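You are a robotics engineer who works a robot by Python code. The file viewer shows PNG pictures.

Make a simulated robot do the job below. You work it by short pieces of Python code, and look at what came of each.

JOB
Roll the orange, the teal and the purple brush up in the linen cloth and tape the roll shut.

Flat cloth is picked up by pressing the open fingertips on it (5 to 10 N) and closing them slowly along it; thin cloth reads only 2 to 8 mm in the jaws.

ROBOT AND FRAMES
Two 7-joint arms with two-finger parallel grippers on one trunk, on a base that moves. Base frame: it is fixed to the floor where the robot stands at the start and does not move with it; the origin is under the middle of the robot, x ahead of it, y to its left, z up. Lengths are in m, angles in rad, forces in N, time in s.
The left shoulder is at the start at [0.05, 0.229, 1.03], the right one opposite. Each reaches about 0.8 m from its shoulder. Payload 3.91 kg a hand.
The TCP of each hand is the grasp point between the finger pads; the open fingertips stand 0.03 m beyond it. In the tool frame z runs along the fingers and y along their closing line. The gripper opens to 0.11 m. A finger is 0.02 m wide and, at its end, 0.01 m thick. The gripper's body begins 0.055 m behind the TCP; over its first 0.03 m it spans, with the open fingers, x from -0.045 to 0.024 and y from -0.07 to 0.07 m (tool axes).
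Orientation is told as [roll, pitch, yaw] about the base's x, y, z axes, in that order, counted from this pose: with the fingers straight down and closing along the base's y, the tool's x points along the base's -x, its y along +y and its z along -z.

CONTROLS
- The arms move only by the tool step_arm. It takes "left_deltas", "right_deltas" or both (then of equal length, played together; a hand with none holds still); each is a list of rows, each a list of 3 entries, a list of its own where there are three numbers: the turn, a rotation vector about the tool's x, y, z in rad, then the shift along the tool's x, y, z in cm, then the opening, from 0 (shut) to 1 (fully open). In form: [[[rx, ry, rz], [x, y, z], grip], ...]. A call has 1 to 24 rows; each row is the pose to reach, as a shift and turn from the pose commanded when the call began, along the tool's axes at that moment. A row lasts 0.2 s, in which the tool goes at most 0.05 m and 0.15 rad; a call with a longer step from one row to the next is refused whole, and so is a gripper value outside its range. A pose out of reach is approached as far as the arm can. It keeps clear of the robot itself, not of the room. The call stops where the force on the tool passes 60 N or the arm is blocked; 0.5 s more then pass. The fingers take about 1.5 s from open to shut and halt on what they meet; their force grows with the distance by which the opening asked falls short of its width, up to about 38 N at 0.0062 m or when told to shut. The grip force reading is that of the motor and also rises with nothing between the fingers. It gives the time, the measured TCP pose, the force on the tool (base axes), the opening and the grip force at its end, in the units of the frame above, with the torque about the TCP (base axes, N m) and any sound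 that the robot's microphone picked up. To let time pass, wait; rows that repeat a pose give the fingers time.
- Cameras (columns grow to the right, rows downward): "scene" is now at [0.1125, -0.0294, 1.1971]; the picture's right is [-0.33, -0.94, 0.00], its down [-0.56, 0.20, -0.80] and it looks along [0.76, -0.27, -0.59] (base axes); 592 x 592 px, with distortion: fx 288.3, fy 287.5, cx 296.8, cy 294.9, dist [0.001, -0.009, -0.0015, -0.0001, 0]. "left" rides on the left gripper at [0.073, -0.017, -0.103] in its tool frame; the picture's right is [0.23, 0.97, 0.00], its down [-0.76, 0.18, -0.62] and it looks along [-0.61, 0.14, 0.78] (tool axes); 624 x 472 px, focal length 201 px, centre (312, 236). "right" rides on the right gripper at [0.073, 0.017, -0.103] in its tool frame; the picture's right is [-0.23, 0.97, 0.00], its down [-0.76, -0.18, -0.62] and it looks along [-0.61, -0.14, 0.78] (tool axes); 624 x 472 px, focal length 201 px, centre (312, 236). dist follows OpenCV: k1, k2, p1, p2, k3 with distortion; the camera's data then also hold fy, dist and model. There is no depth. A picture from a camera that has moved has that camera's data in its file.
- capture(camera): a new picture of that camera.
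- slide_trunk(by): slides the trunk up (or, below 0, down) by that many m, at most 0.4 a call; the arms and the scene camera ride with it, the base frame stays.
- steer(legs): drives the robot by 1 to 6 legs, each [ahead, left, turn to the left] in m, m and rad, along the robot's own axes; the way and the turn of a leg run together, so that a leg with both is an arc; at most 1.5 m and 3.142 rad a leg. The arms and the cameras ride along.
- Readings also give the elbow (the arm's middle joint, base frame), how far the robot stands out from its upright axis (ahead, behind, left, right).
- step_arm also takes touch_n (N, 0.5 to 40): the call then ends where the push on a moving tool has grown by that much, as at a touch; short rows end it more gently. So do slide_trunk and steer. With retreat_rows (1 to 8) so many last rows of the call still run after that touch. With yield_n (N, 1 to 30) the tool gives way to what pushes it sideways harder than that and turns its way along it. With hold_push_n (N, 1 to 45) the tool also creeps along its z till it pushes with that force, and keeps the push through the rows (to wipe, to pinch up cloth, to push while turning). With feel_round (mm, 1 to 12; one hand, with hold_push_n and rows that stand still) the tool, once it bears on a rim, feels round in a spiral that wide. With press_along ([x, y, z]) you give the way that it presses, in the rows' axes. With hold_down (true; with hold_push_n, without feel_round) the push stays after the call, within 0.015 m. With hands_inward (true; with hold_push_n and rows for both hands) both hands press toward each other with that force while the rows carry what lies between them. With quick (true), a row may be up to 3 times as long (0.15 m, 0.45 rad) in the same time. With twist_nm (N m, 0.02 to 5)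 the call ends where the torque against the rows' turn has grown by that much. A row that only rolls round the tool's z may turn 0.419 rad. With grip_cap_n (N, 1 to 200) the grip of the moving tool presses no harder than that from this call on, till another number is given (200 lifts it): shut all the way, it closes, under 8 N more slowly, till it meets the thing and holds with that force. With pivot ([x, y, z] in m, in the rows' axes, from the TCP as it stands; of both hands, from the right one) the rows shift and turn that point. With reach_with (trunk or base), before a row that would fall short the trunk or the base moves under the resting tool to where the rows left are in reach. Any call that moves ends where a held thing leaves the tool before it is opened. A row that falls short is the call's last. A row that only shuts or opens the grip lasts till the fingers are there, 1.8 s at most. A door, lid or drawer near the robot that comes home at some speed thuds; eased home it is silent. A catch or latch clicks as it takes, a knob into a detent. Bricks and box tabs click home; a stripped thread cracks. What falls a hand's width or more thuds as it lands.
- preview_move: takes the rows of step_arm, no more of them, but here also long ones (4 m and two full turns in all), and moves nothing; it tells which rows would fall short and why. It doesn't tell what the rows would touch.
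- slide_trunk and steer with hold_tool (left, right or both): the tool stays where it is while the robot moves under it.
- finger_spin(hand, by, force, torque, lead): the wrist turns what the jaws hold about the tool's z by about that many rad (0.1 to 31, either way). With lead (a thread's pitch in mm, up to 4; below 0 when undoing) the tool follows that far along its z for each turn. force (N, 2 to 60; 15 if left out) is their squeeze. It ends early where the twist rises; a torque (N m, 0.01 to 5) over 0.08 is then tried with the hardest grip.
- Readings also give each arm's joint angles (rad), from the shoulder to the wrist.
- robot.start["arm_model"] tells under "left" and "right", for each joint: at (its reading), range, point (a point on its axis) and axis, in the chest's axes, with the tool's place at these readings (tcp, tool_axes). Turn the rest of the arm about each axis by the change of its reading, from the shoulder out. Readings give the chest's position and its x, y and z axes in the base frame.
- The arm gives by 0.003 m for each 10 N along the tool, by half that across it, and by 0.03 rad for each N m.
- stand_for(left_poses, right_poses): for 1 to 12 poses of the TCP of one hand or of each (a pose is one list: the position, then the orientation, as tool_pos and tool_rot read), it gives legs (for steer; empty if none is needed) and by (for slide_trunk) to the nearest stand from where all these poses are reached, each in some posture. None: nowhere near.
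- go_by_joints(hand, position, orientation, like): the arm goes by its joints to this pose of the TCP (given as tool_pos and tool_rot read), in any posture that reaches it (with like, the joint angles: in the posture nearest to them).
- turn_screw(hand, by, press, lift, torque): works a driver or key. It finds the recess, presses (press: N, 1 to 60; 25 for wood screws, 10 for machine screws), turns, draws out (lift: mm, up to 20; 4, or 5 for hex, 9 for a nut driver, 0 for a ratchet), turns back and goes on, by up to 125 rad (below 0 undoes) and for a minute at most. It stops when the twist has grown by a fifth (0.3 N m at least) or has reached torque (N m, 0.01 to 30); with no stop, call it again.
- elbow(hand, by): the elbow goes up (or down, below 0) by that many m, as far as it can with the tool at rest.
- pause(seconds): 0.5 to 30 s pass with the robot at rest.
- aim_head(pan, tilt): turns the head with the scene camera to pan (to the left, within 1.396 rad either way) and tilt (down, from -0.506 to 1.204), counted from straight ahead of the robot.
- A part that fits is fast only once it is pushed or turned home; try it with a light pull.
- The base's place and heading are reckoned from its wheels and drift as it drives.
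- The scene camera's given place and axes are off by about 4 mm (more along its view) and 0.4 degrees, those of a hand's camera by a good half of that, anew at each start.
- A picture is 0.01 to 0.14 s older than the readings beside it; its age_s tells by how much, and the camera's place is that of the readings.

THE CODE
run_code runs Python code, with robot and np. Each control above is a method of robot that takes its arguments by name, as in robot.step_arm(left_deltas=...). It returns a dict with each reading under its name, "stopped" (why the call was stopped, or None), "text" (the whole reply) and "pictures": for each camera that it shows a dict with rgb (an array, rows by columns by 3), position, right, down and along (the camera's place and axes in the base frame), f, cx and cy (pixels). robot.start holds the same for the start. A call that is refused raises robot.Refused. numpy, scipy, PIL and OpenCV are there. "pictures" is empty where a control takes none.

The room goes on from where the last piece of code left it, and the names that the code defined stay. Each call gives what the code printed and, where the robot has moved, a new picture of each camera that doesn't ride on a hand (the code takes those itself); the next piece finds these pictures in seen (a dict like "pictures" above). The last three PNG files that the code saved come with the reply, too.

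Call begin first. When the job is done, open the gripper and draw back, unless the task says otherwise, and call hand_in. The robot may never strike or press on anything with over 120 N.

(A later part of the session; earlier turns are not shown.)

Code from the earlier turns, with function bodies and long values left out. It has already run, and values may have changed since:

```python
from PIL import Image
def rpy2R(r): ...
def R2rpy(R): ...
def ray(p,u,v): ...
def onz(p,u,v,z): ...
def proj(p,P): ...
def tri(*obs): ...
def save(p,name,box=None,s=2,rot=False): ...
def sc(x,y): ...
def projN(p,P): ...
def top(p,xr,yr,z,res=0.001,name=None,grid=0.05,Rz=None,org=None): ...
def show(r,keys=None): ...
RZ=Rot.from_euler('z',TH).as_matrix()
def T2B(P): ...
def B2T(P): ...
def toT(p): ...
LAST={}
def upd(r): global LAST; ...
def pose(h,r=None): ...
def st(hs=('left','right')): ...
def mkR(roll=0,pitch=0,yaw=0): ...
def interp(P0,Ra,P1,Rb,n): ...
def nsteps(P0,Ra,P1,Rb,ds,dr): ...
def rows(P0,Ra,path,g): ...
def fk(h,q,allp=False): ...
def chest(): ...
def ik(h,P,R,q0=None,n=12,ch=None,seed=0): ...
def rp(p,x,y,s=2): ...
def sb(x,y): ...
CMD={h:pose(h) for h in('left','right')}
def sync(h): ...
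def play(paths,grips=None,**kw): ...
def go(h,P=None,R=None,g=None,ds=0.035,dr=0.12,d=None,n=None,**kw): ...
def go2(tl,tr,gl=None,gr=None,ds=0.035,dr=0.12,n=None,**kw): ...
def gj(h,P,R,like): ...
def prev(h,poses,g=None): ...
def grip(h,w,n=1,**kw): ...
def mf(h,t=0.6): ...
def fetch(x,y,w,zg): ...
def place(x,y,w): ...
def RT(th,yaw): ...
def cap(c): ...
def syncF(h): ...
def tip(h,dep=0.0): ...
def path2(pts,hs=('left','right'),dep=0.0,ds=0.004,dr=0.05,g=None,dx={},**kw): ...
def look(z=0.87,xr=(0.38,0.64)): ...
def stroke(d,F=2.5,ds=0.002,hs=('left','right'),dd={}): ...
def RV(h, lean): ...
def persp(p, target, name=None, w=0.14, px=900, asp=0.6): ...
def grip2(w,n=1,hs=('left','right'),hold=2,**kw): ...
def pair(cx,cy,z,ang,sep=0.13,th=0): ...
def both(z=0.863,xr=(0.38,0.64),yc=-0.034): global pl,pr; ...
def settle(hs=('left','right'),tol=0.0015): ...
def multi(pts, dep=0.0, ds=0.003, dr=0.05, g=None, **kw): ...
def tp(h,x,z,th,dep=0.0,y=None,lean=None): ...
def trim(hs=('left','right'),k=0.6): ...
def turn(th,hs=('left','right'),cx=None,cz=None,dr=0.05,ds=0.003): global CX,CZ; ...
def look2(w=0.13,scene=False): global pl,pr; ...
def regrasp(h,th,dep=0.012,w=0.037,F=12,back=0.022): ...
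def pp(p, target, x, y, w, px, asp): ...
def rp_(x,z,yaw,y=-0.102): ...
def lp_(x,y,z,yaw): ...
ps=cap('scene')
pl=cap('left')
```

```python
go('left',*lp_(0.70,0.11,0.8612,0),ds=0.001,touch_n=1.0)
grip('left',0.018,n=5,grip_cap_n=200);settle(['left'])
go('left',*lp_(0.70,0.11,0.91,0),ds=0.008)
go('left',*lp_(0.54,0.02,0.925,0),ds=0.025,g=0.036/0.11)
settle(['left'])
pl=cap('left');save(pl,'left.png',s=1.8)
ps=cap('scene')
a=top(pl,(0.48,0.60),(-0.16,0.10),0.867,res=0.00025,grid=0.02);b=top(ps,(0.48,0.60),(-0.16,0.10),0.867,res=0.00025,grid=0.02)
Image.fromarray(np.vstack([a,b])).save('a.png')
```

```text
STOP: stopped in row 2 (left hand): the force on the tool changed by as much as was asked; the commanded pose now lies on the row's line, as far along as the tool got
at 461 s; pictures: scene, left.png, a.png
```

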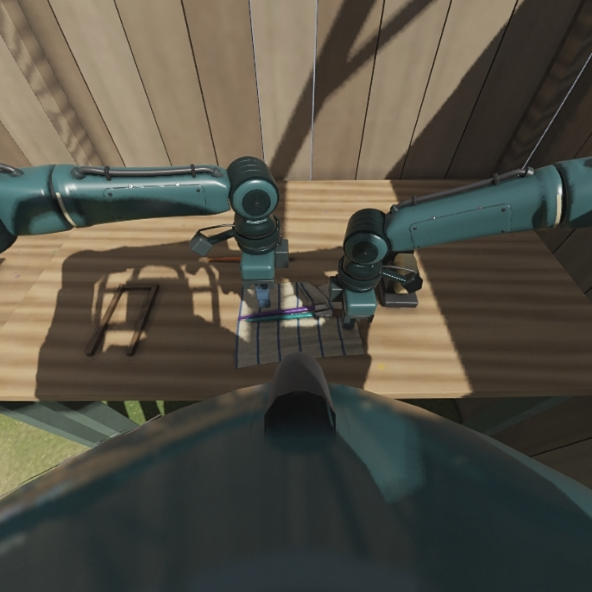

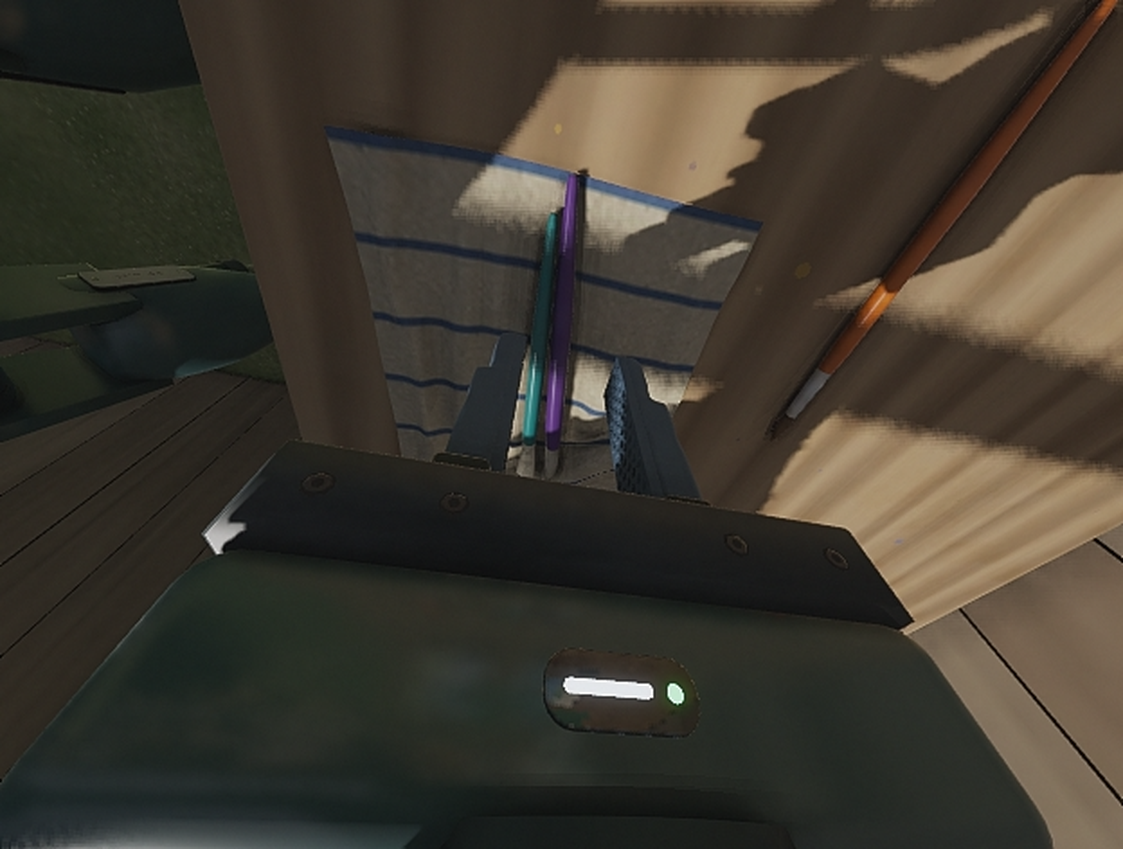

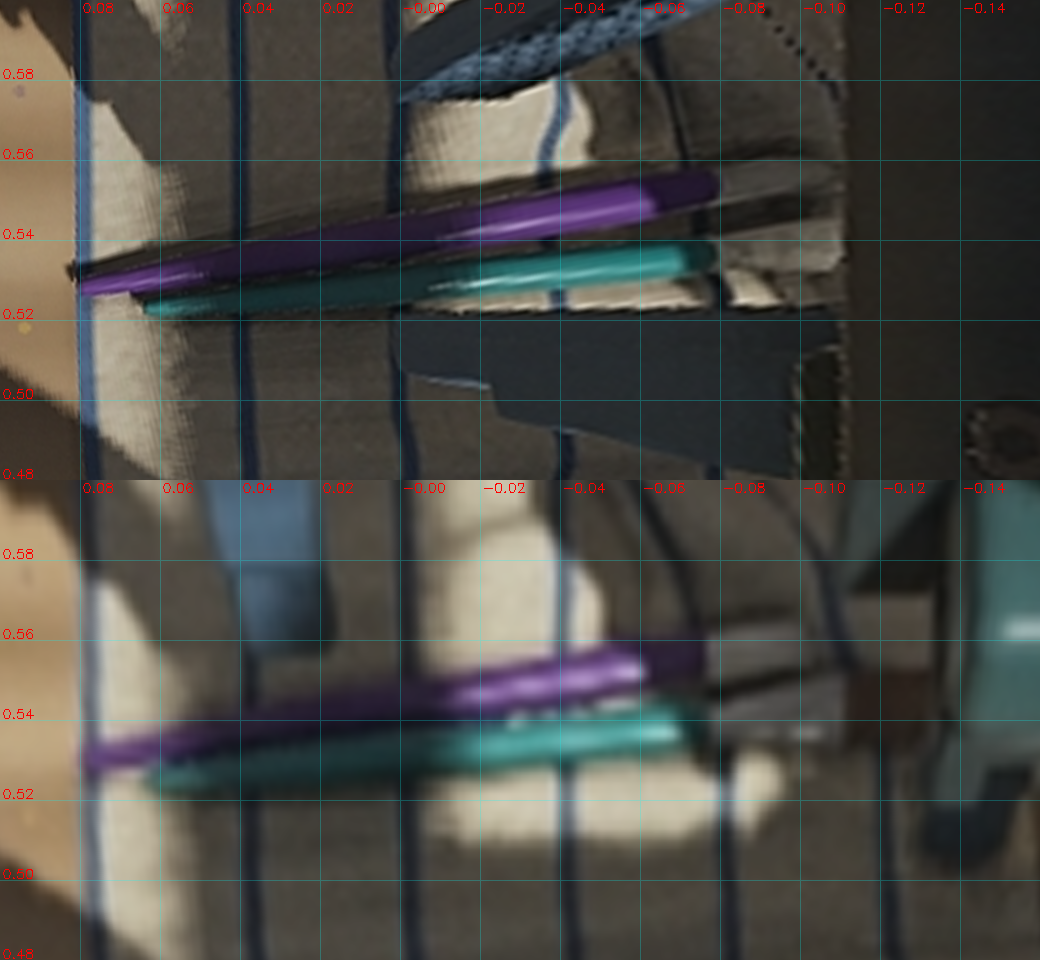

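```python
go('left',*lp_(0.537,0.0,0.885,8),ds=0.012,g=0.034/0.11);trim(['left'],0.7)
print(tip('left'))
go('left',d=[0,0,-0.0205],ds=0.004,touch_n=2.0)
print(tip('left'),LAST['left_opening'])
grip('left',0.017,n=10,grip_cap_n=5);settle(['left'])
st(['left'])
pl=cap('left');save(pl,'left.png',s=1.8)
ps=cap('scene');top(ps,(0.48,0.60),(-0.16,0.10),0.867,res=0.00025,grid=0.02,name='a.png')
```

```text
[5.381e-01 3.000e-04 8.829e-01]
[0.5387 0.0015 0.864 ] 0.0338
left pos [0.5382 0.0012 0.8941] rpy [ 0.004  0.006 -1.426] F [-0.  -0.3  0.5] M [ 0.    0.   -0.01] open 0.0215 gf 5.1
  t 467.0 stopped None
at 468 s; pictures: scene, left.png, a.png
```

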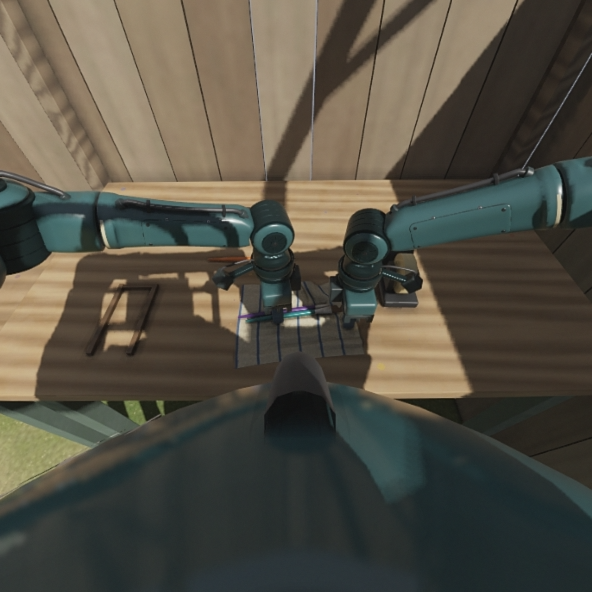

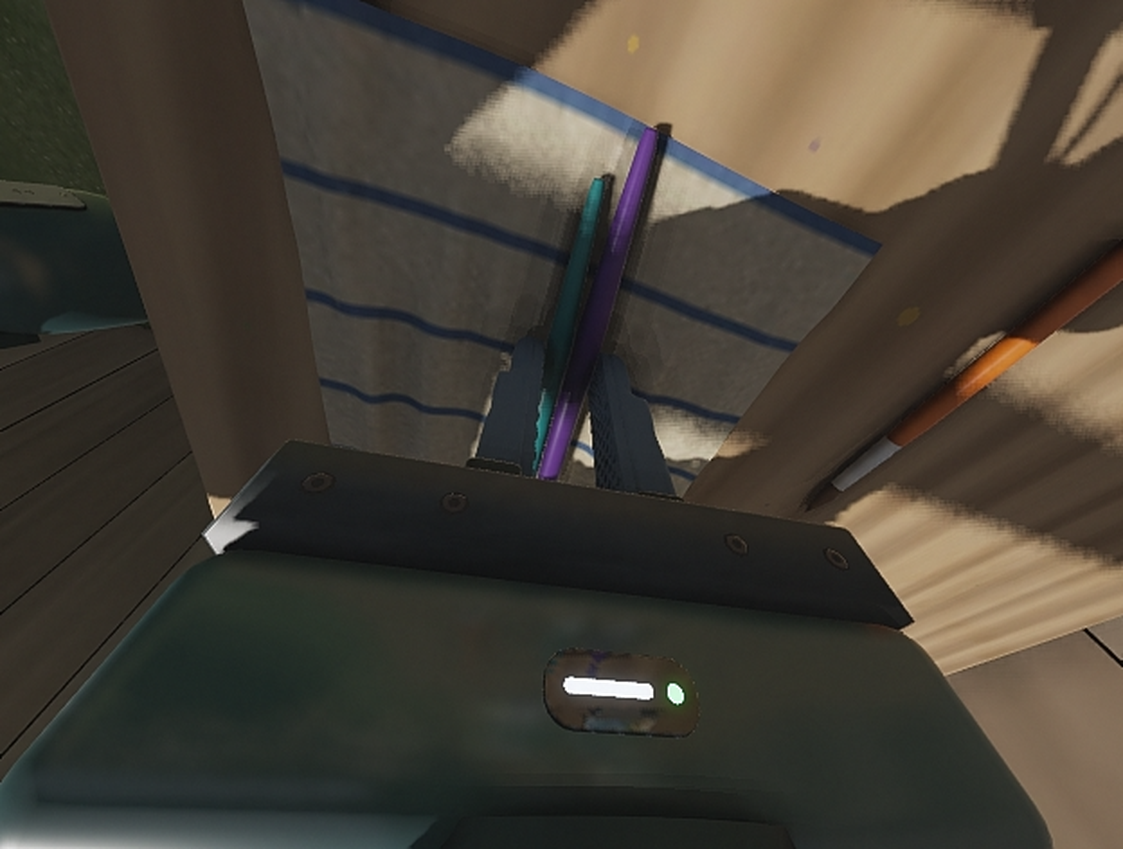

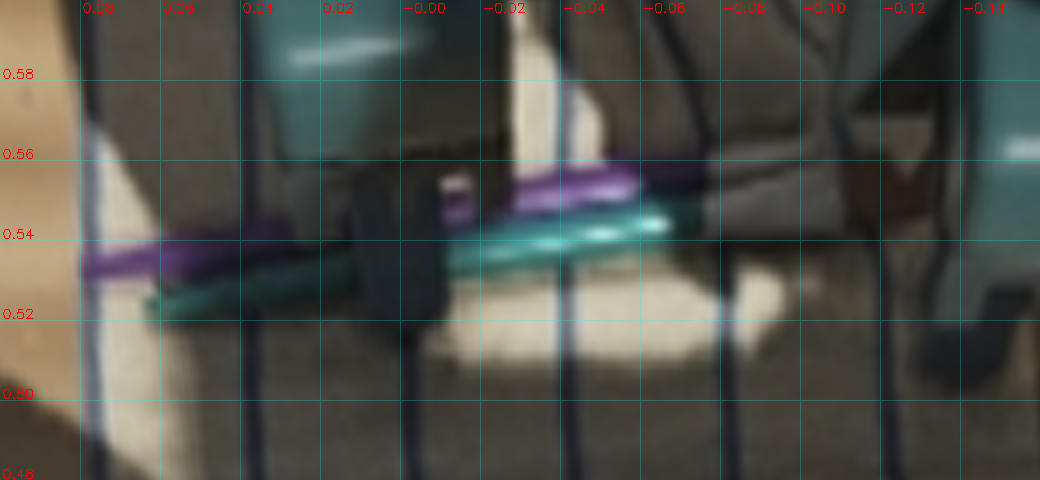

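```python
dv=np.array([-np.sin(np.radians(8)),np.cos(np.radians(8)),0])
for k in range(2):
    r=go('left',d=dv*0.04+[0,0,0.0005],ds=0.003,touch_n=3)
    st()
    if r['stopped']: break
ps=cap('scene');top(ps,(0.42,0.66),(-0.18,0.18),0.867,res=0.00035,grid=0.02,name='a.png')
pr=cap('right');save(pr,'right.png',s=1.8,rot=True)
```

```text
left pos [0.5327 0.0398 0.8936] rpy [ 0.004  0.004 -1.427] F [-0.3 -0.9  0.7] M [-0.03 -0.02 -0.06] open 0.0215 gf 4.7
right pos [ 0.5189 -0.1381  0.892 ] rpy [0.01  0.005 1.57 ] F [-0.5  0.2  0.5] M [ 0.05 -0.02 -0.03] open 0.0035 gf 0.0
  t 471.2 stopped None
left pos [0.5256 0.0802 0.8948] rpy [ 0.004  0.006 -1.426] F [ 0.1  0.5 -0.4] M [ 0.04 -0.    0.02] open 0.0215 gf 4.9
right pos [ 0.5188 -0.1382  0.8917] rpy [0.01  0.005 1.57 ] F [ 0.   0.4 -0.1] M [-0.01 -0.01 -0.01] open 0.0035 gf 0.0
  t 474.4 stopped None
at 475 s; pictures: scene, a.png, right.png
```

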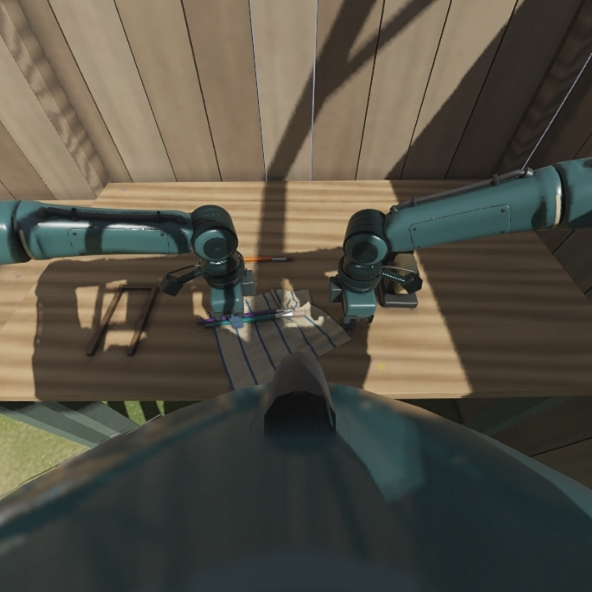

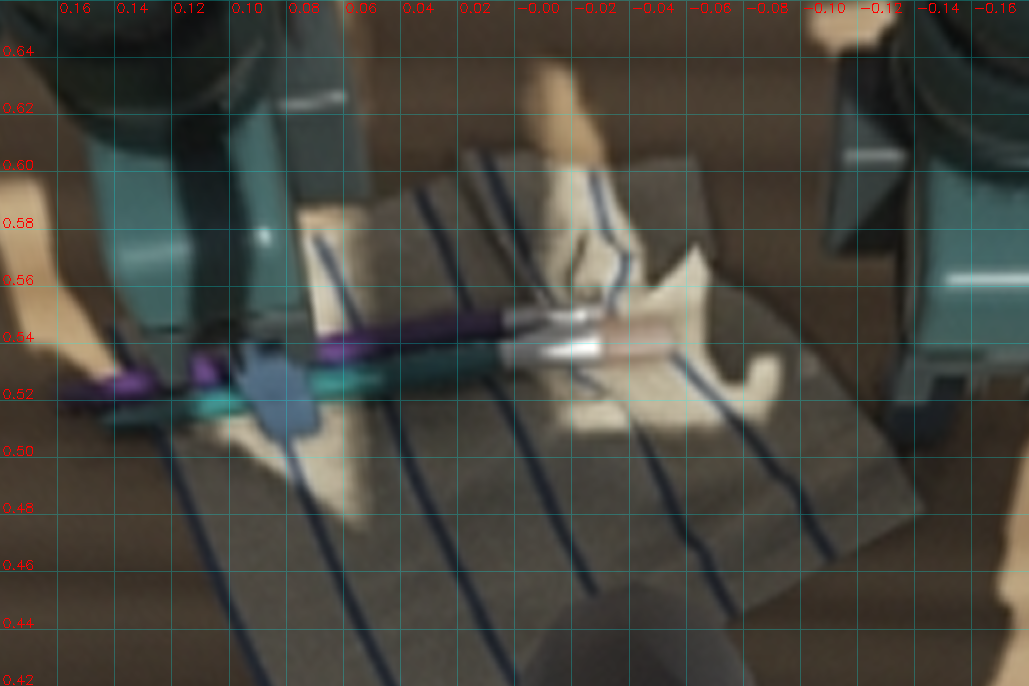

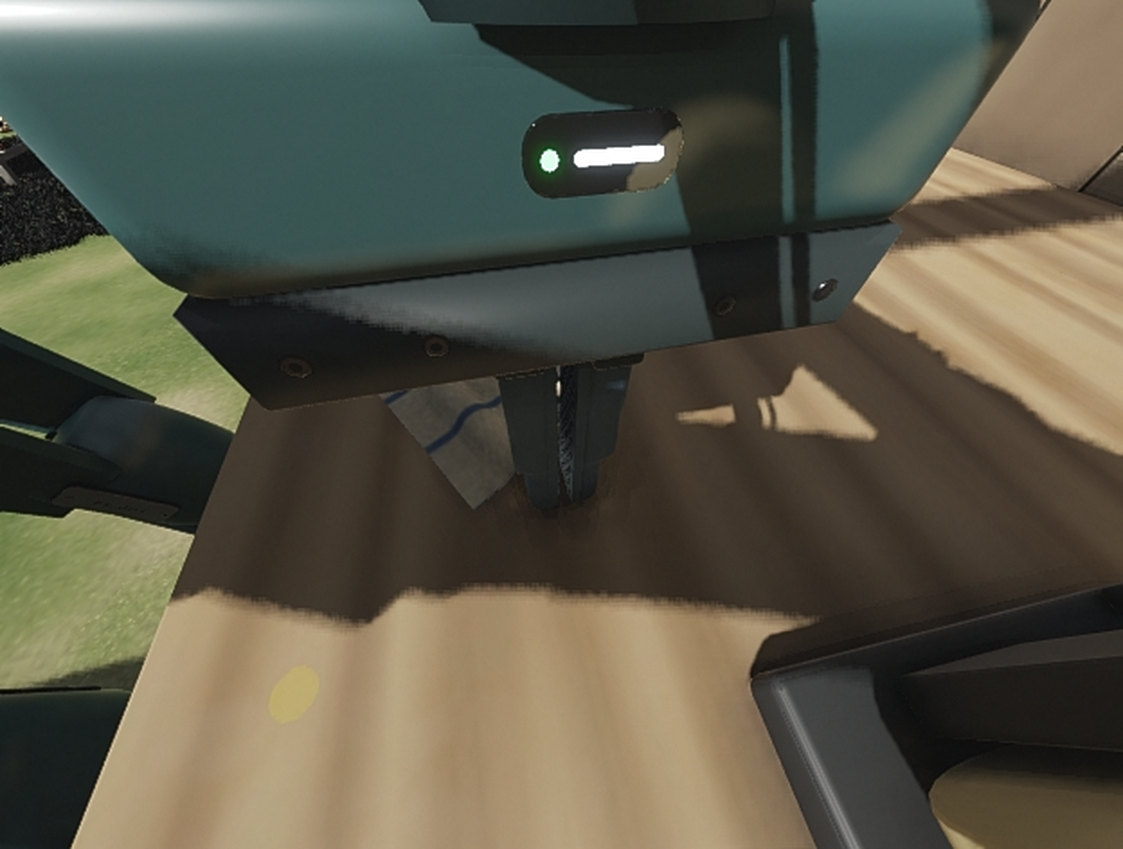

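```python
go('right',d=[0,0,0.05],ds=0.01)
go('right',*rp_(0.55,0.93,0,-0.075),ds=0.015,g=0.06/0.11);settle(['right'])
pr=cap('right');save(pr,'right.png',s=1.8,rot=True)
top(pr,(0.48,0.62),(-0.12,0.04),0.867,res=0.00017,grid=0.02,name='a.png')
ps=cap('scene');top(ps,(0.34,0.66),(-0.18,0.18),0.862,res=0.0004,grid=0.02,name='b.png')
st()
```

```text
left pos [0.5255 0.0799 0.8947] rpy [ 0.004  0.006 -1.426] F [ 0.5  0.  -1.5] M [ 0.01 -0.02 -0.01] open 0.0208 gf 4.0
right pos [ 0.5502 -0.0748  0.9613] rpy [ 0.    -0.002  1.57 ] F [ 0.5 -0.5 -0.8] M [-0.02  0.06  0.05] open 0.0603 gf 0.1
  t 478.7 stopped None
at 479 s; pictures: scene, right.png, a.png, b.png
```

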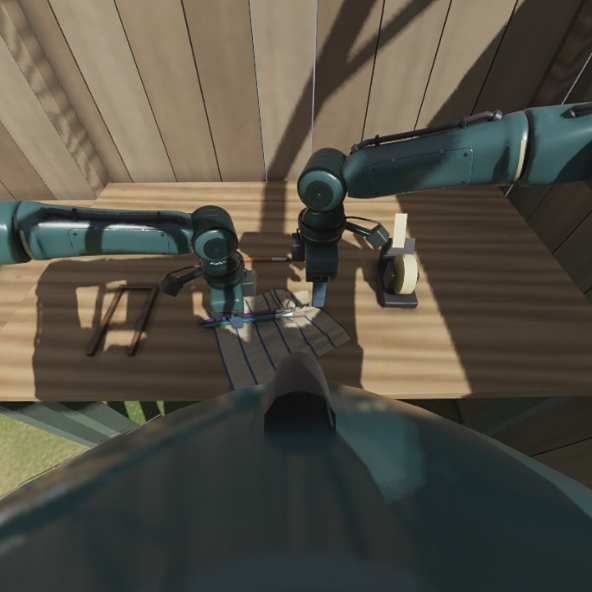

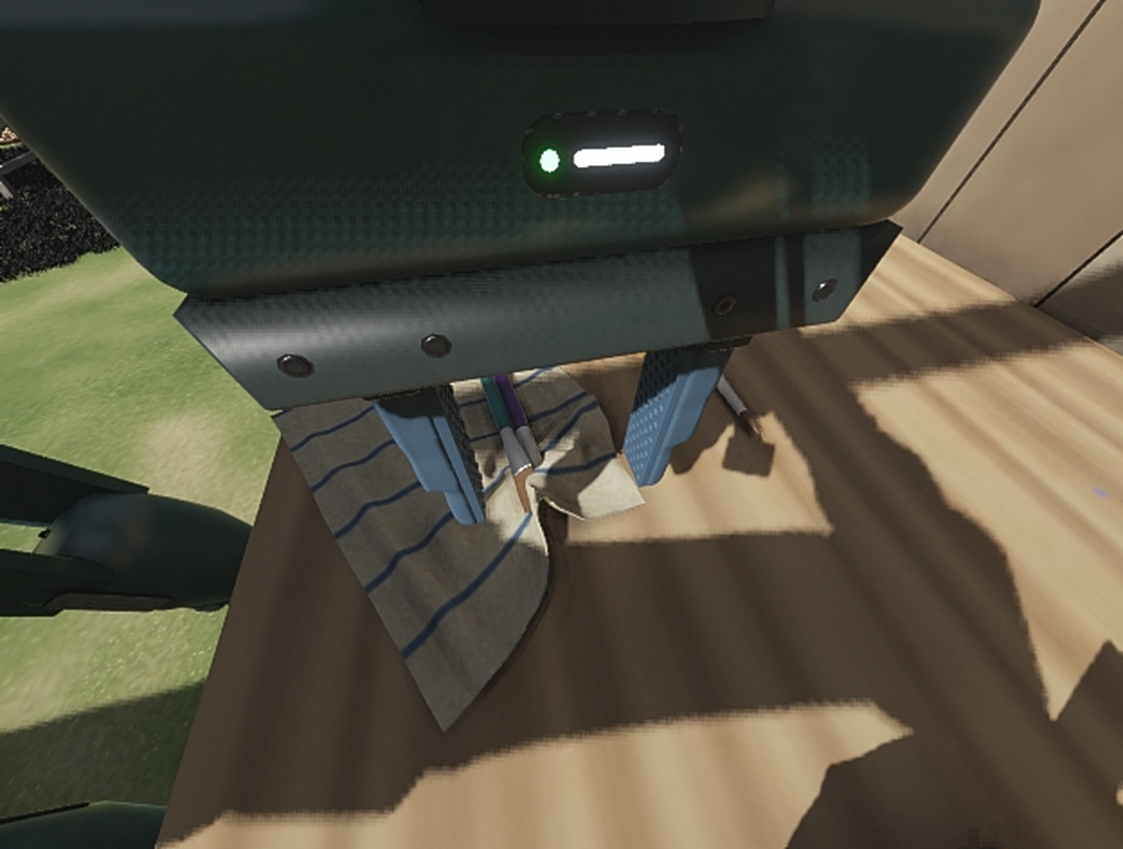

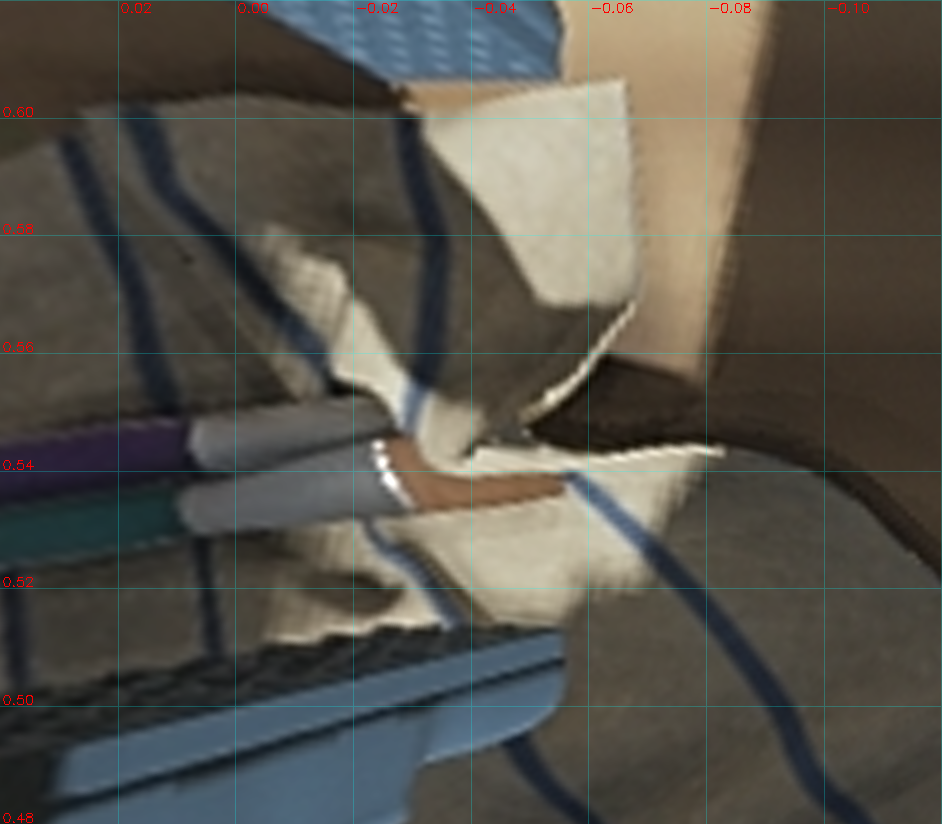

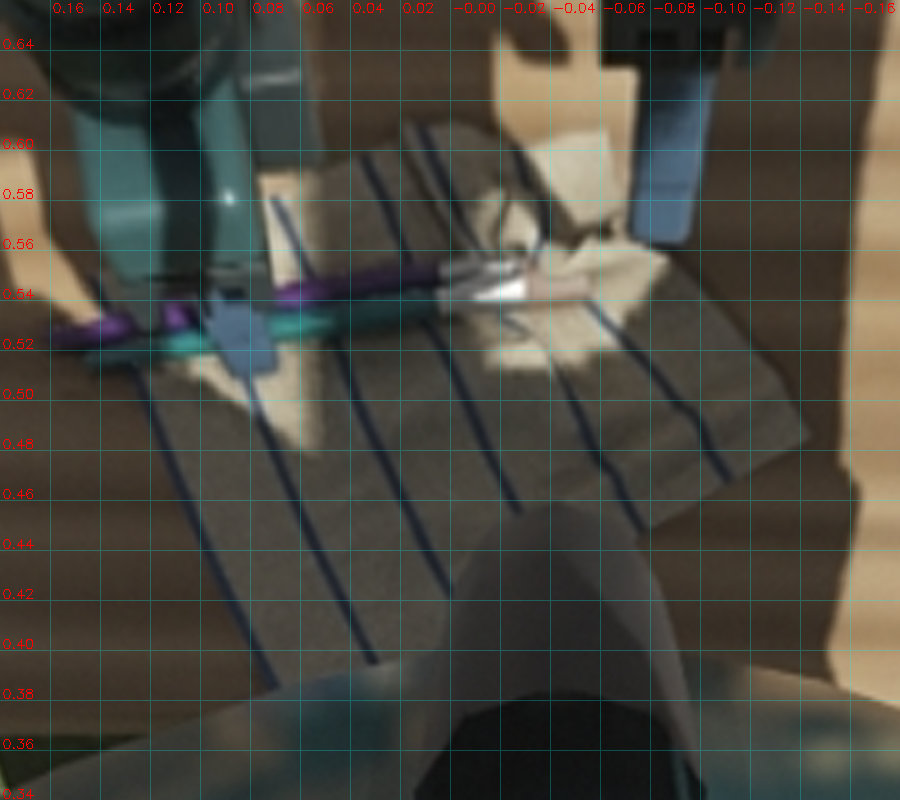

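```python
go('right',*rp_(0.548,0.885,0,-0.050),ds=0.01,g=0.046/0.11);settle(['right']);trim(['right'],0.7)
print(tip('right'))
go('right',d=[0,0,-0.021],ds=0.003,touch_n=2.5)
r=play({'right':[CMD['right']]*8},hold_push_n=8,hold_down=True)
st()
r=go('left',d=dv*0.015,ds=0.002,touch_n=4)
st()
pr=cap('right');save(pr,'right.png',(150,60,480,300),s=3.4,rot=True)
ps=cap('scene');top(ps,(0.44,0.66),(-0.14,0.18),0.865,res=0.0003,grid=0.02,name='b.png')
```

```text
[ 0.5484 -0.0497  0.8872]
left pos [0.5258 0.0798 0.895 ] rpy [ 0.004  0.006 -1.426] F [-0.2  0.4 -0.6] M [ 0.02 -0.05  0.  ] open 0.0211 gf 3.8
right pos [ 0.5485 -0.0512  0.8914] rpy [-0.002 -0.002  1.57 ] F [-0.6 -1.4  9.1] M [-0.04  0.11  0.03] open 0.0461 gf 0.1
  t 484.6 stopped None
left pos [0.525  0.094  0.8937] rpy [ 0.004  0.004 -1.427] F [-0.1 -2.1  0.1] M [-0.05  0.01 -0.04] open 0.0211 gf 3.5
right pos [ 0.5476 -0.0501  0.8921] rpy [-0.002 -0.004  1.57 ] F [0.  0.  8.9] M [-0.05  0.04 -0.01] open 0.0461 gf 0.1
  t 486.8 stopped None
at 487 s; pictures: scene, right.png, b.png
```

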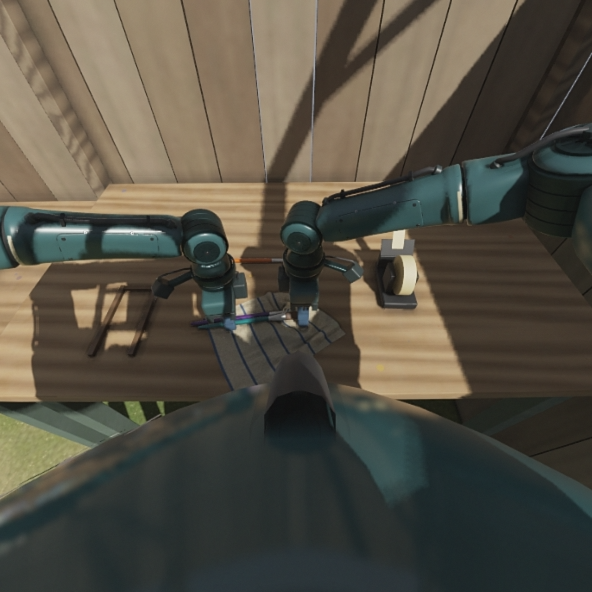

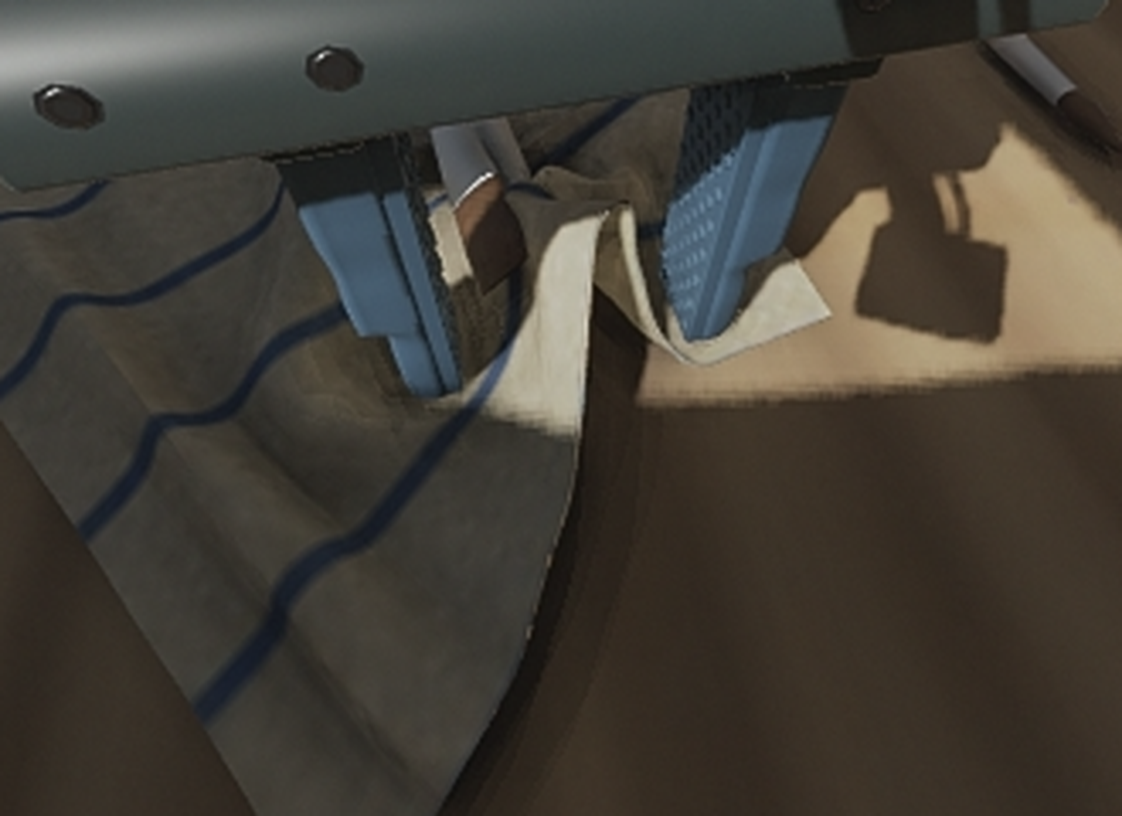

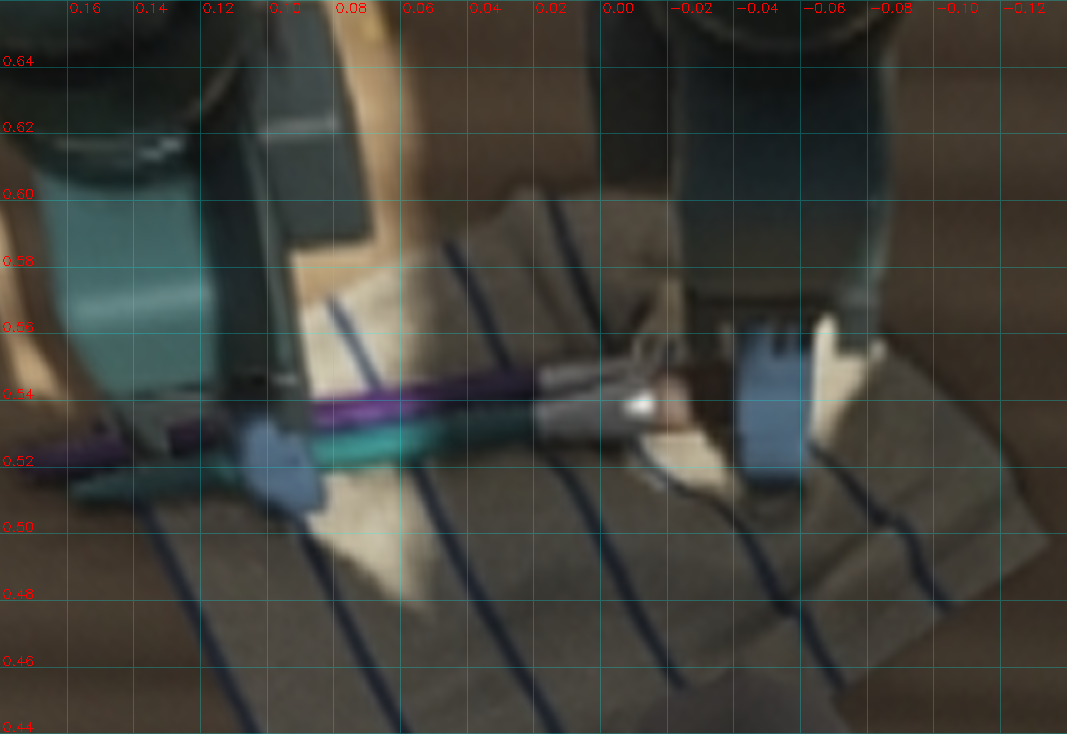

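```python
grip('left',0.012,n=4,grip_cap_n=10);settle(['left'])
for k in range(5):
    r=go('left',d=dv*0.005+[0,0,0.0005],ds=0.001,touch_n=3)
    f=mf('left');print(k,tip('left').round(4),f,LAST['left_opening'],(RZ.T@LAST['right_force']).round(1))
    if r['stopped'] or abs(f[1])>5: break
pr=cap('right');save(pr,'right.png',(150,60,480,300),s=3.4,rot=True)
ps=cap('scene');top(ps,(0.44,0.66),(-0.14,0.20),0.865,res=0.0003,grid=0.02,name='b.png')
```

```text
0 [0.5248 0.0983 0.864 ] [-0.02 -4.24 -0.96] 0.0202 [-0.2  1.7  9.1]
1 [0.5234 0.1027 0.8664] [ 0.22 -5.43 -0.95] 0.0202 [1.1 4.1 8.7]
at 513 s; pictures: scene, right.png, b.png
```

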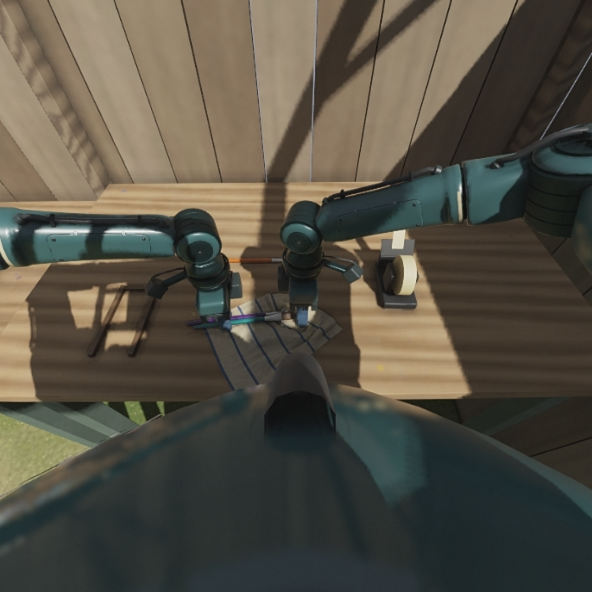

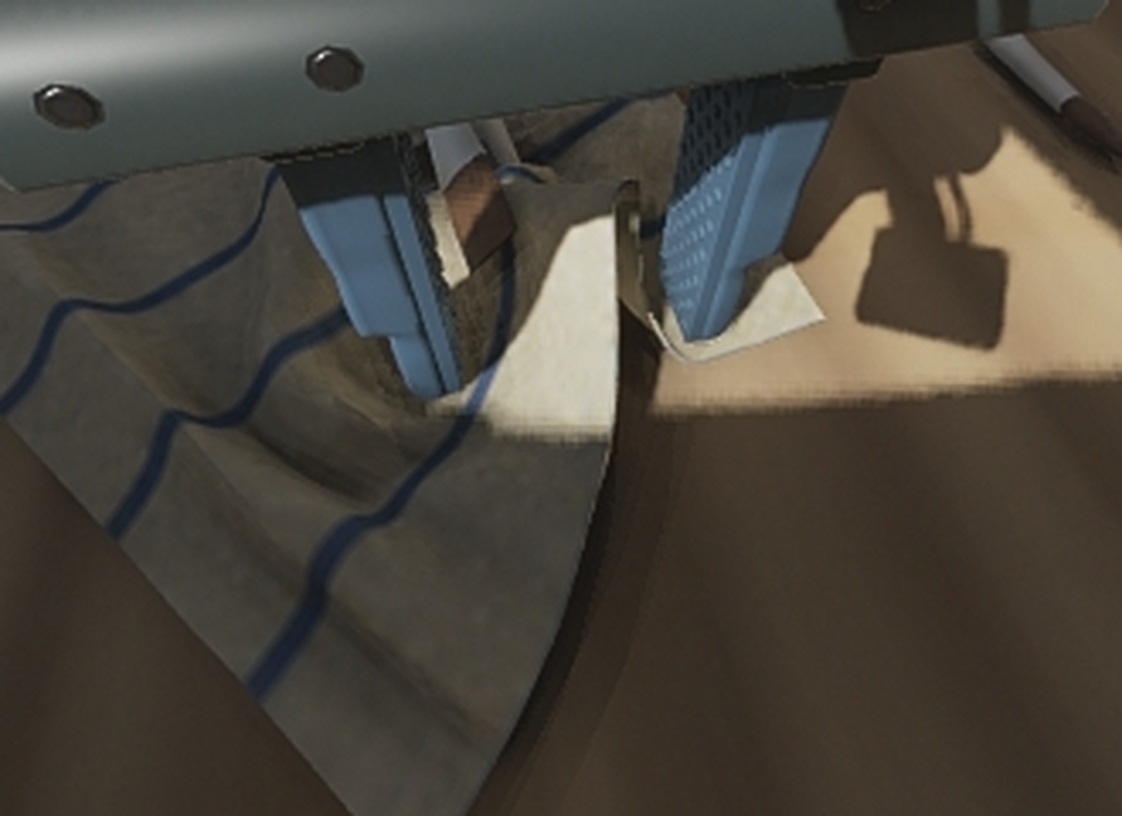

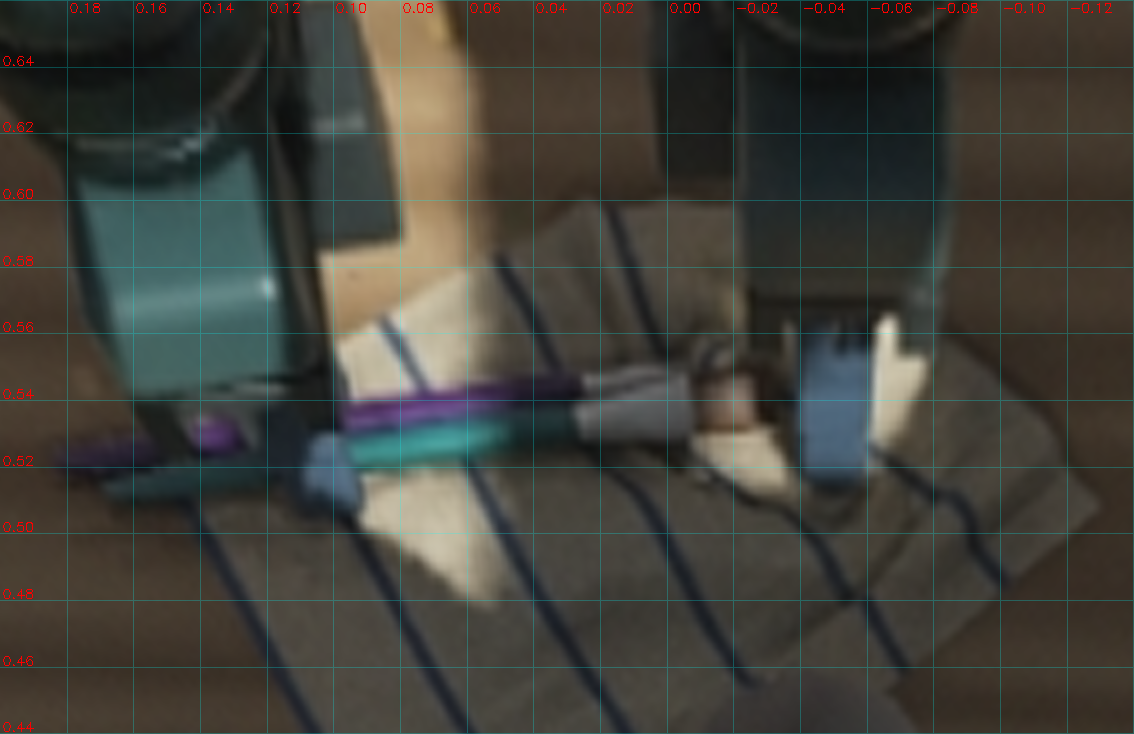

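```python
r=go('left',d=-dv*0.022+[0,0,0.001],ds=0.002,touch_n=9)
st()
pr=cap('right');save(pr,'right.png',(200,80,420,240),s=5,rot=True)
ps=cap('scene');top(ps,(0.34,0.66),(-0.14,0.20),0.865,res=0.00035,grid=0.02,name='b.png')
```

```text
left pos [0.5262 0.0817 0.8974] rpy [ 0.004  0.003 -1.426] F [ 0.  -0.6  0.4] M [0.02 0.01 0.  ] open 0.0202 gf 8.9
right pos [ 0.5484 -0.0498  0.892 ] rpy [-0.003 -0.005  1.571] F [0.2 2.4 9.1] M [ 0.06  0.1  -0.03] open 0.0462 gf 0.1
  t 517.6 stopped None
at 518 s; pictures: scene, right.png, b.png
```

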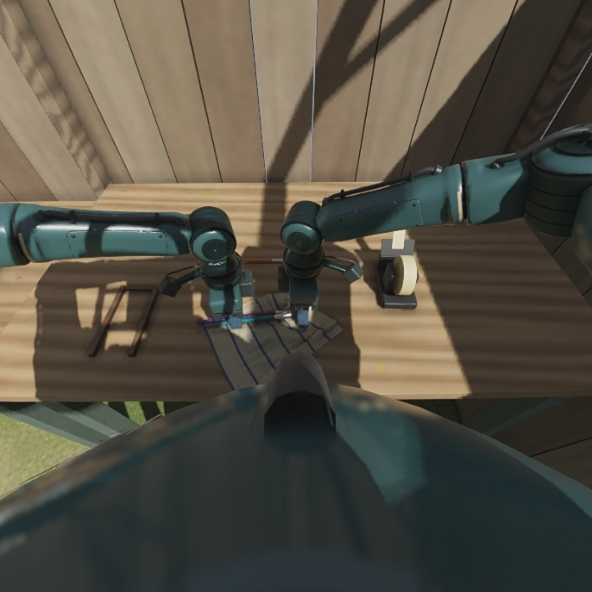

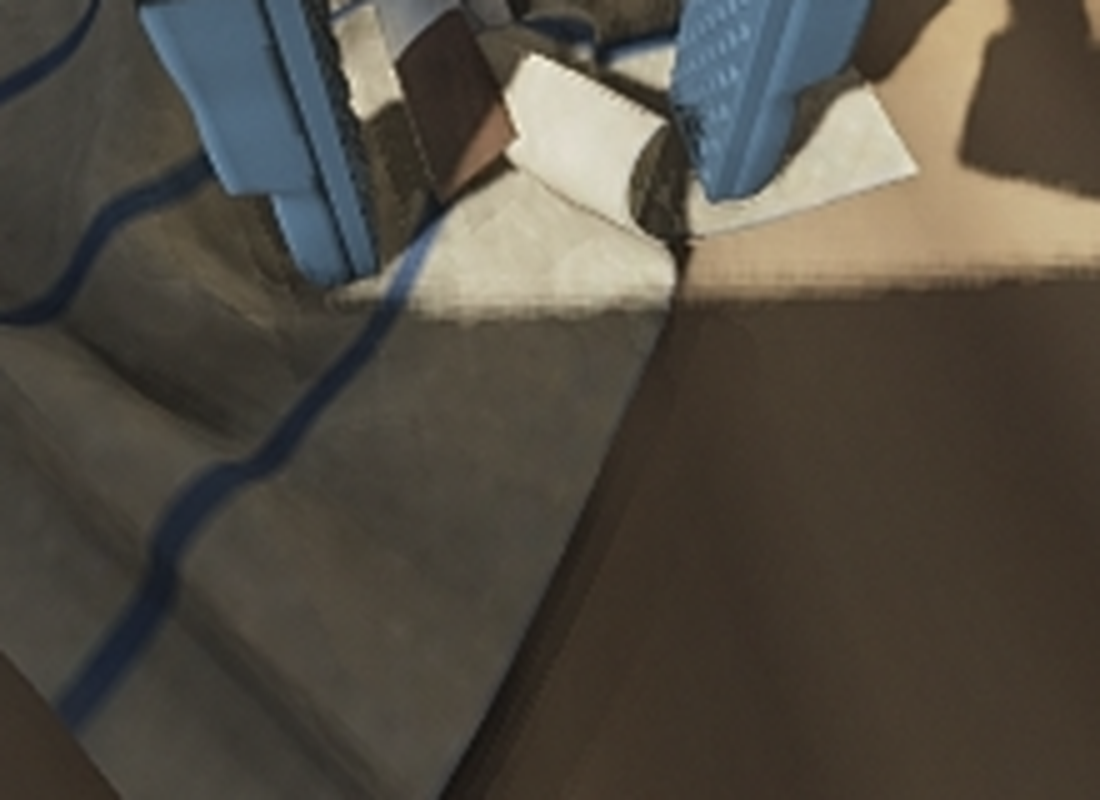

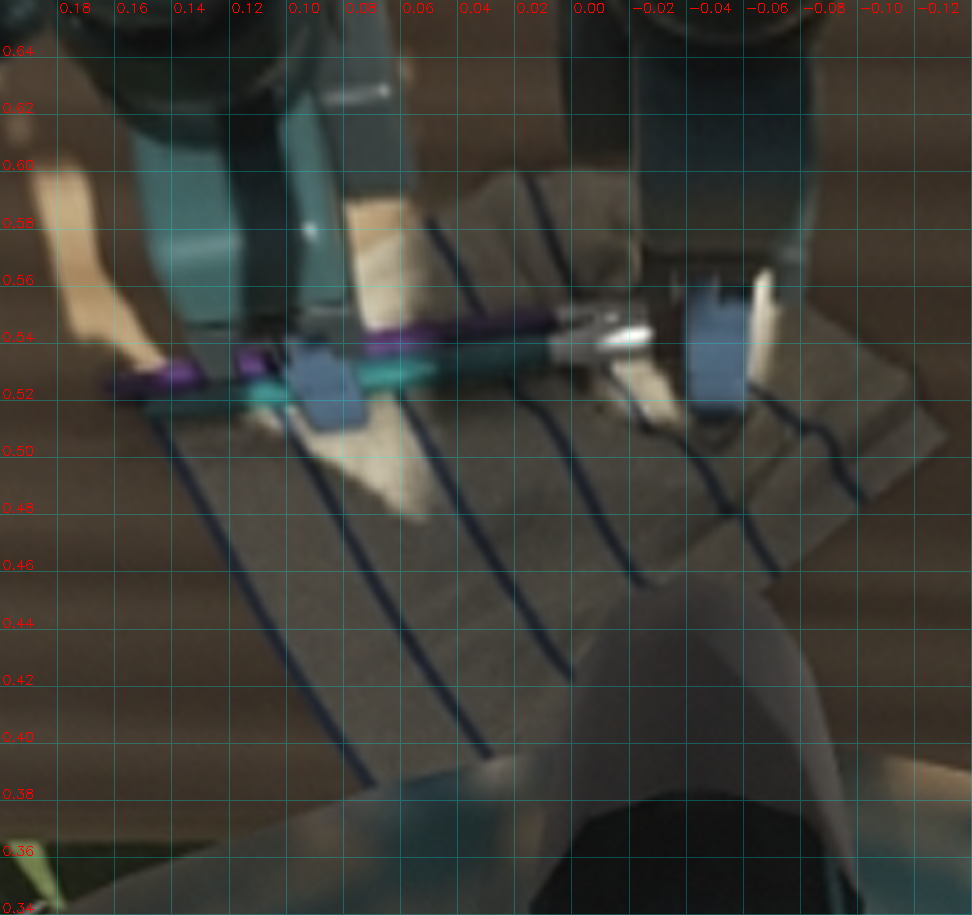

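```python
sync('right')
go('right',d=[0,0,0.06],ds=0.01)
go('right',*rp_(0.58,0.95,0,-0.13),ds=0.02,g=0.09/0.11)
go('left',d=[0.05,-0.04,0.003],ds=0.004)
go('left',d=[0.0,0,0.035],ds=0.004)
st()
pr=cap('right');save(pr,'right.png',s=1.8,rot=True)
ps=cap('scene');u,v=proj(ps,[0.58,-0.04,0.88]).astype(int);save(ps,'b.png',(u-90,v-45,u+70,v+85),7)
```

```text
left pos [0.5772 0.0423 0.935 ] rpy [ 0.004  0.003 -1.426] F [-0.1  0.2  0.3] M [-0.01 -0.01  0.03] open 0.0202 gf 8.5
right pos [ 0.5817 -0.1314  0.9761] rpy [0.004 0.005 1.57 ] F [-0.3 -0.4 -0.1] M [0.01 0.02 0.02] open 0.0899 gf 0.0
  t 529.5 stopped None
at 530 s; pictures: scene, right.png, b.png
```

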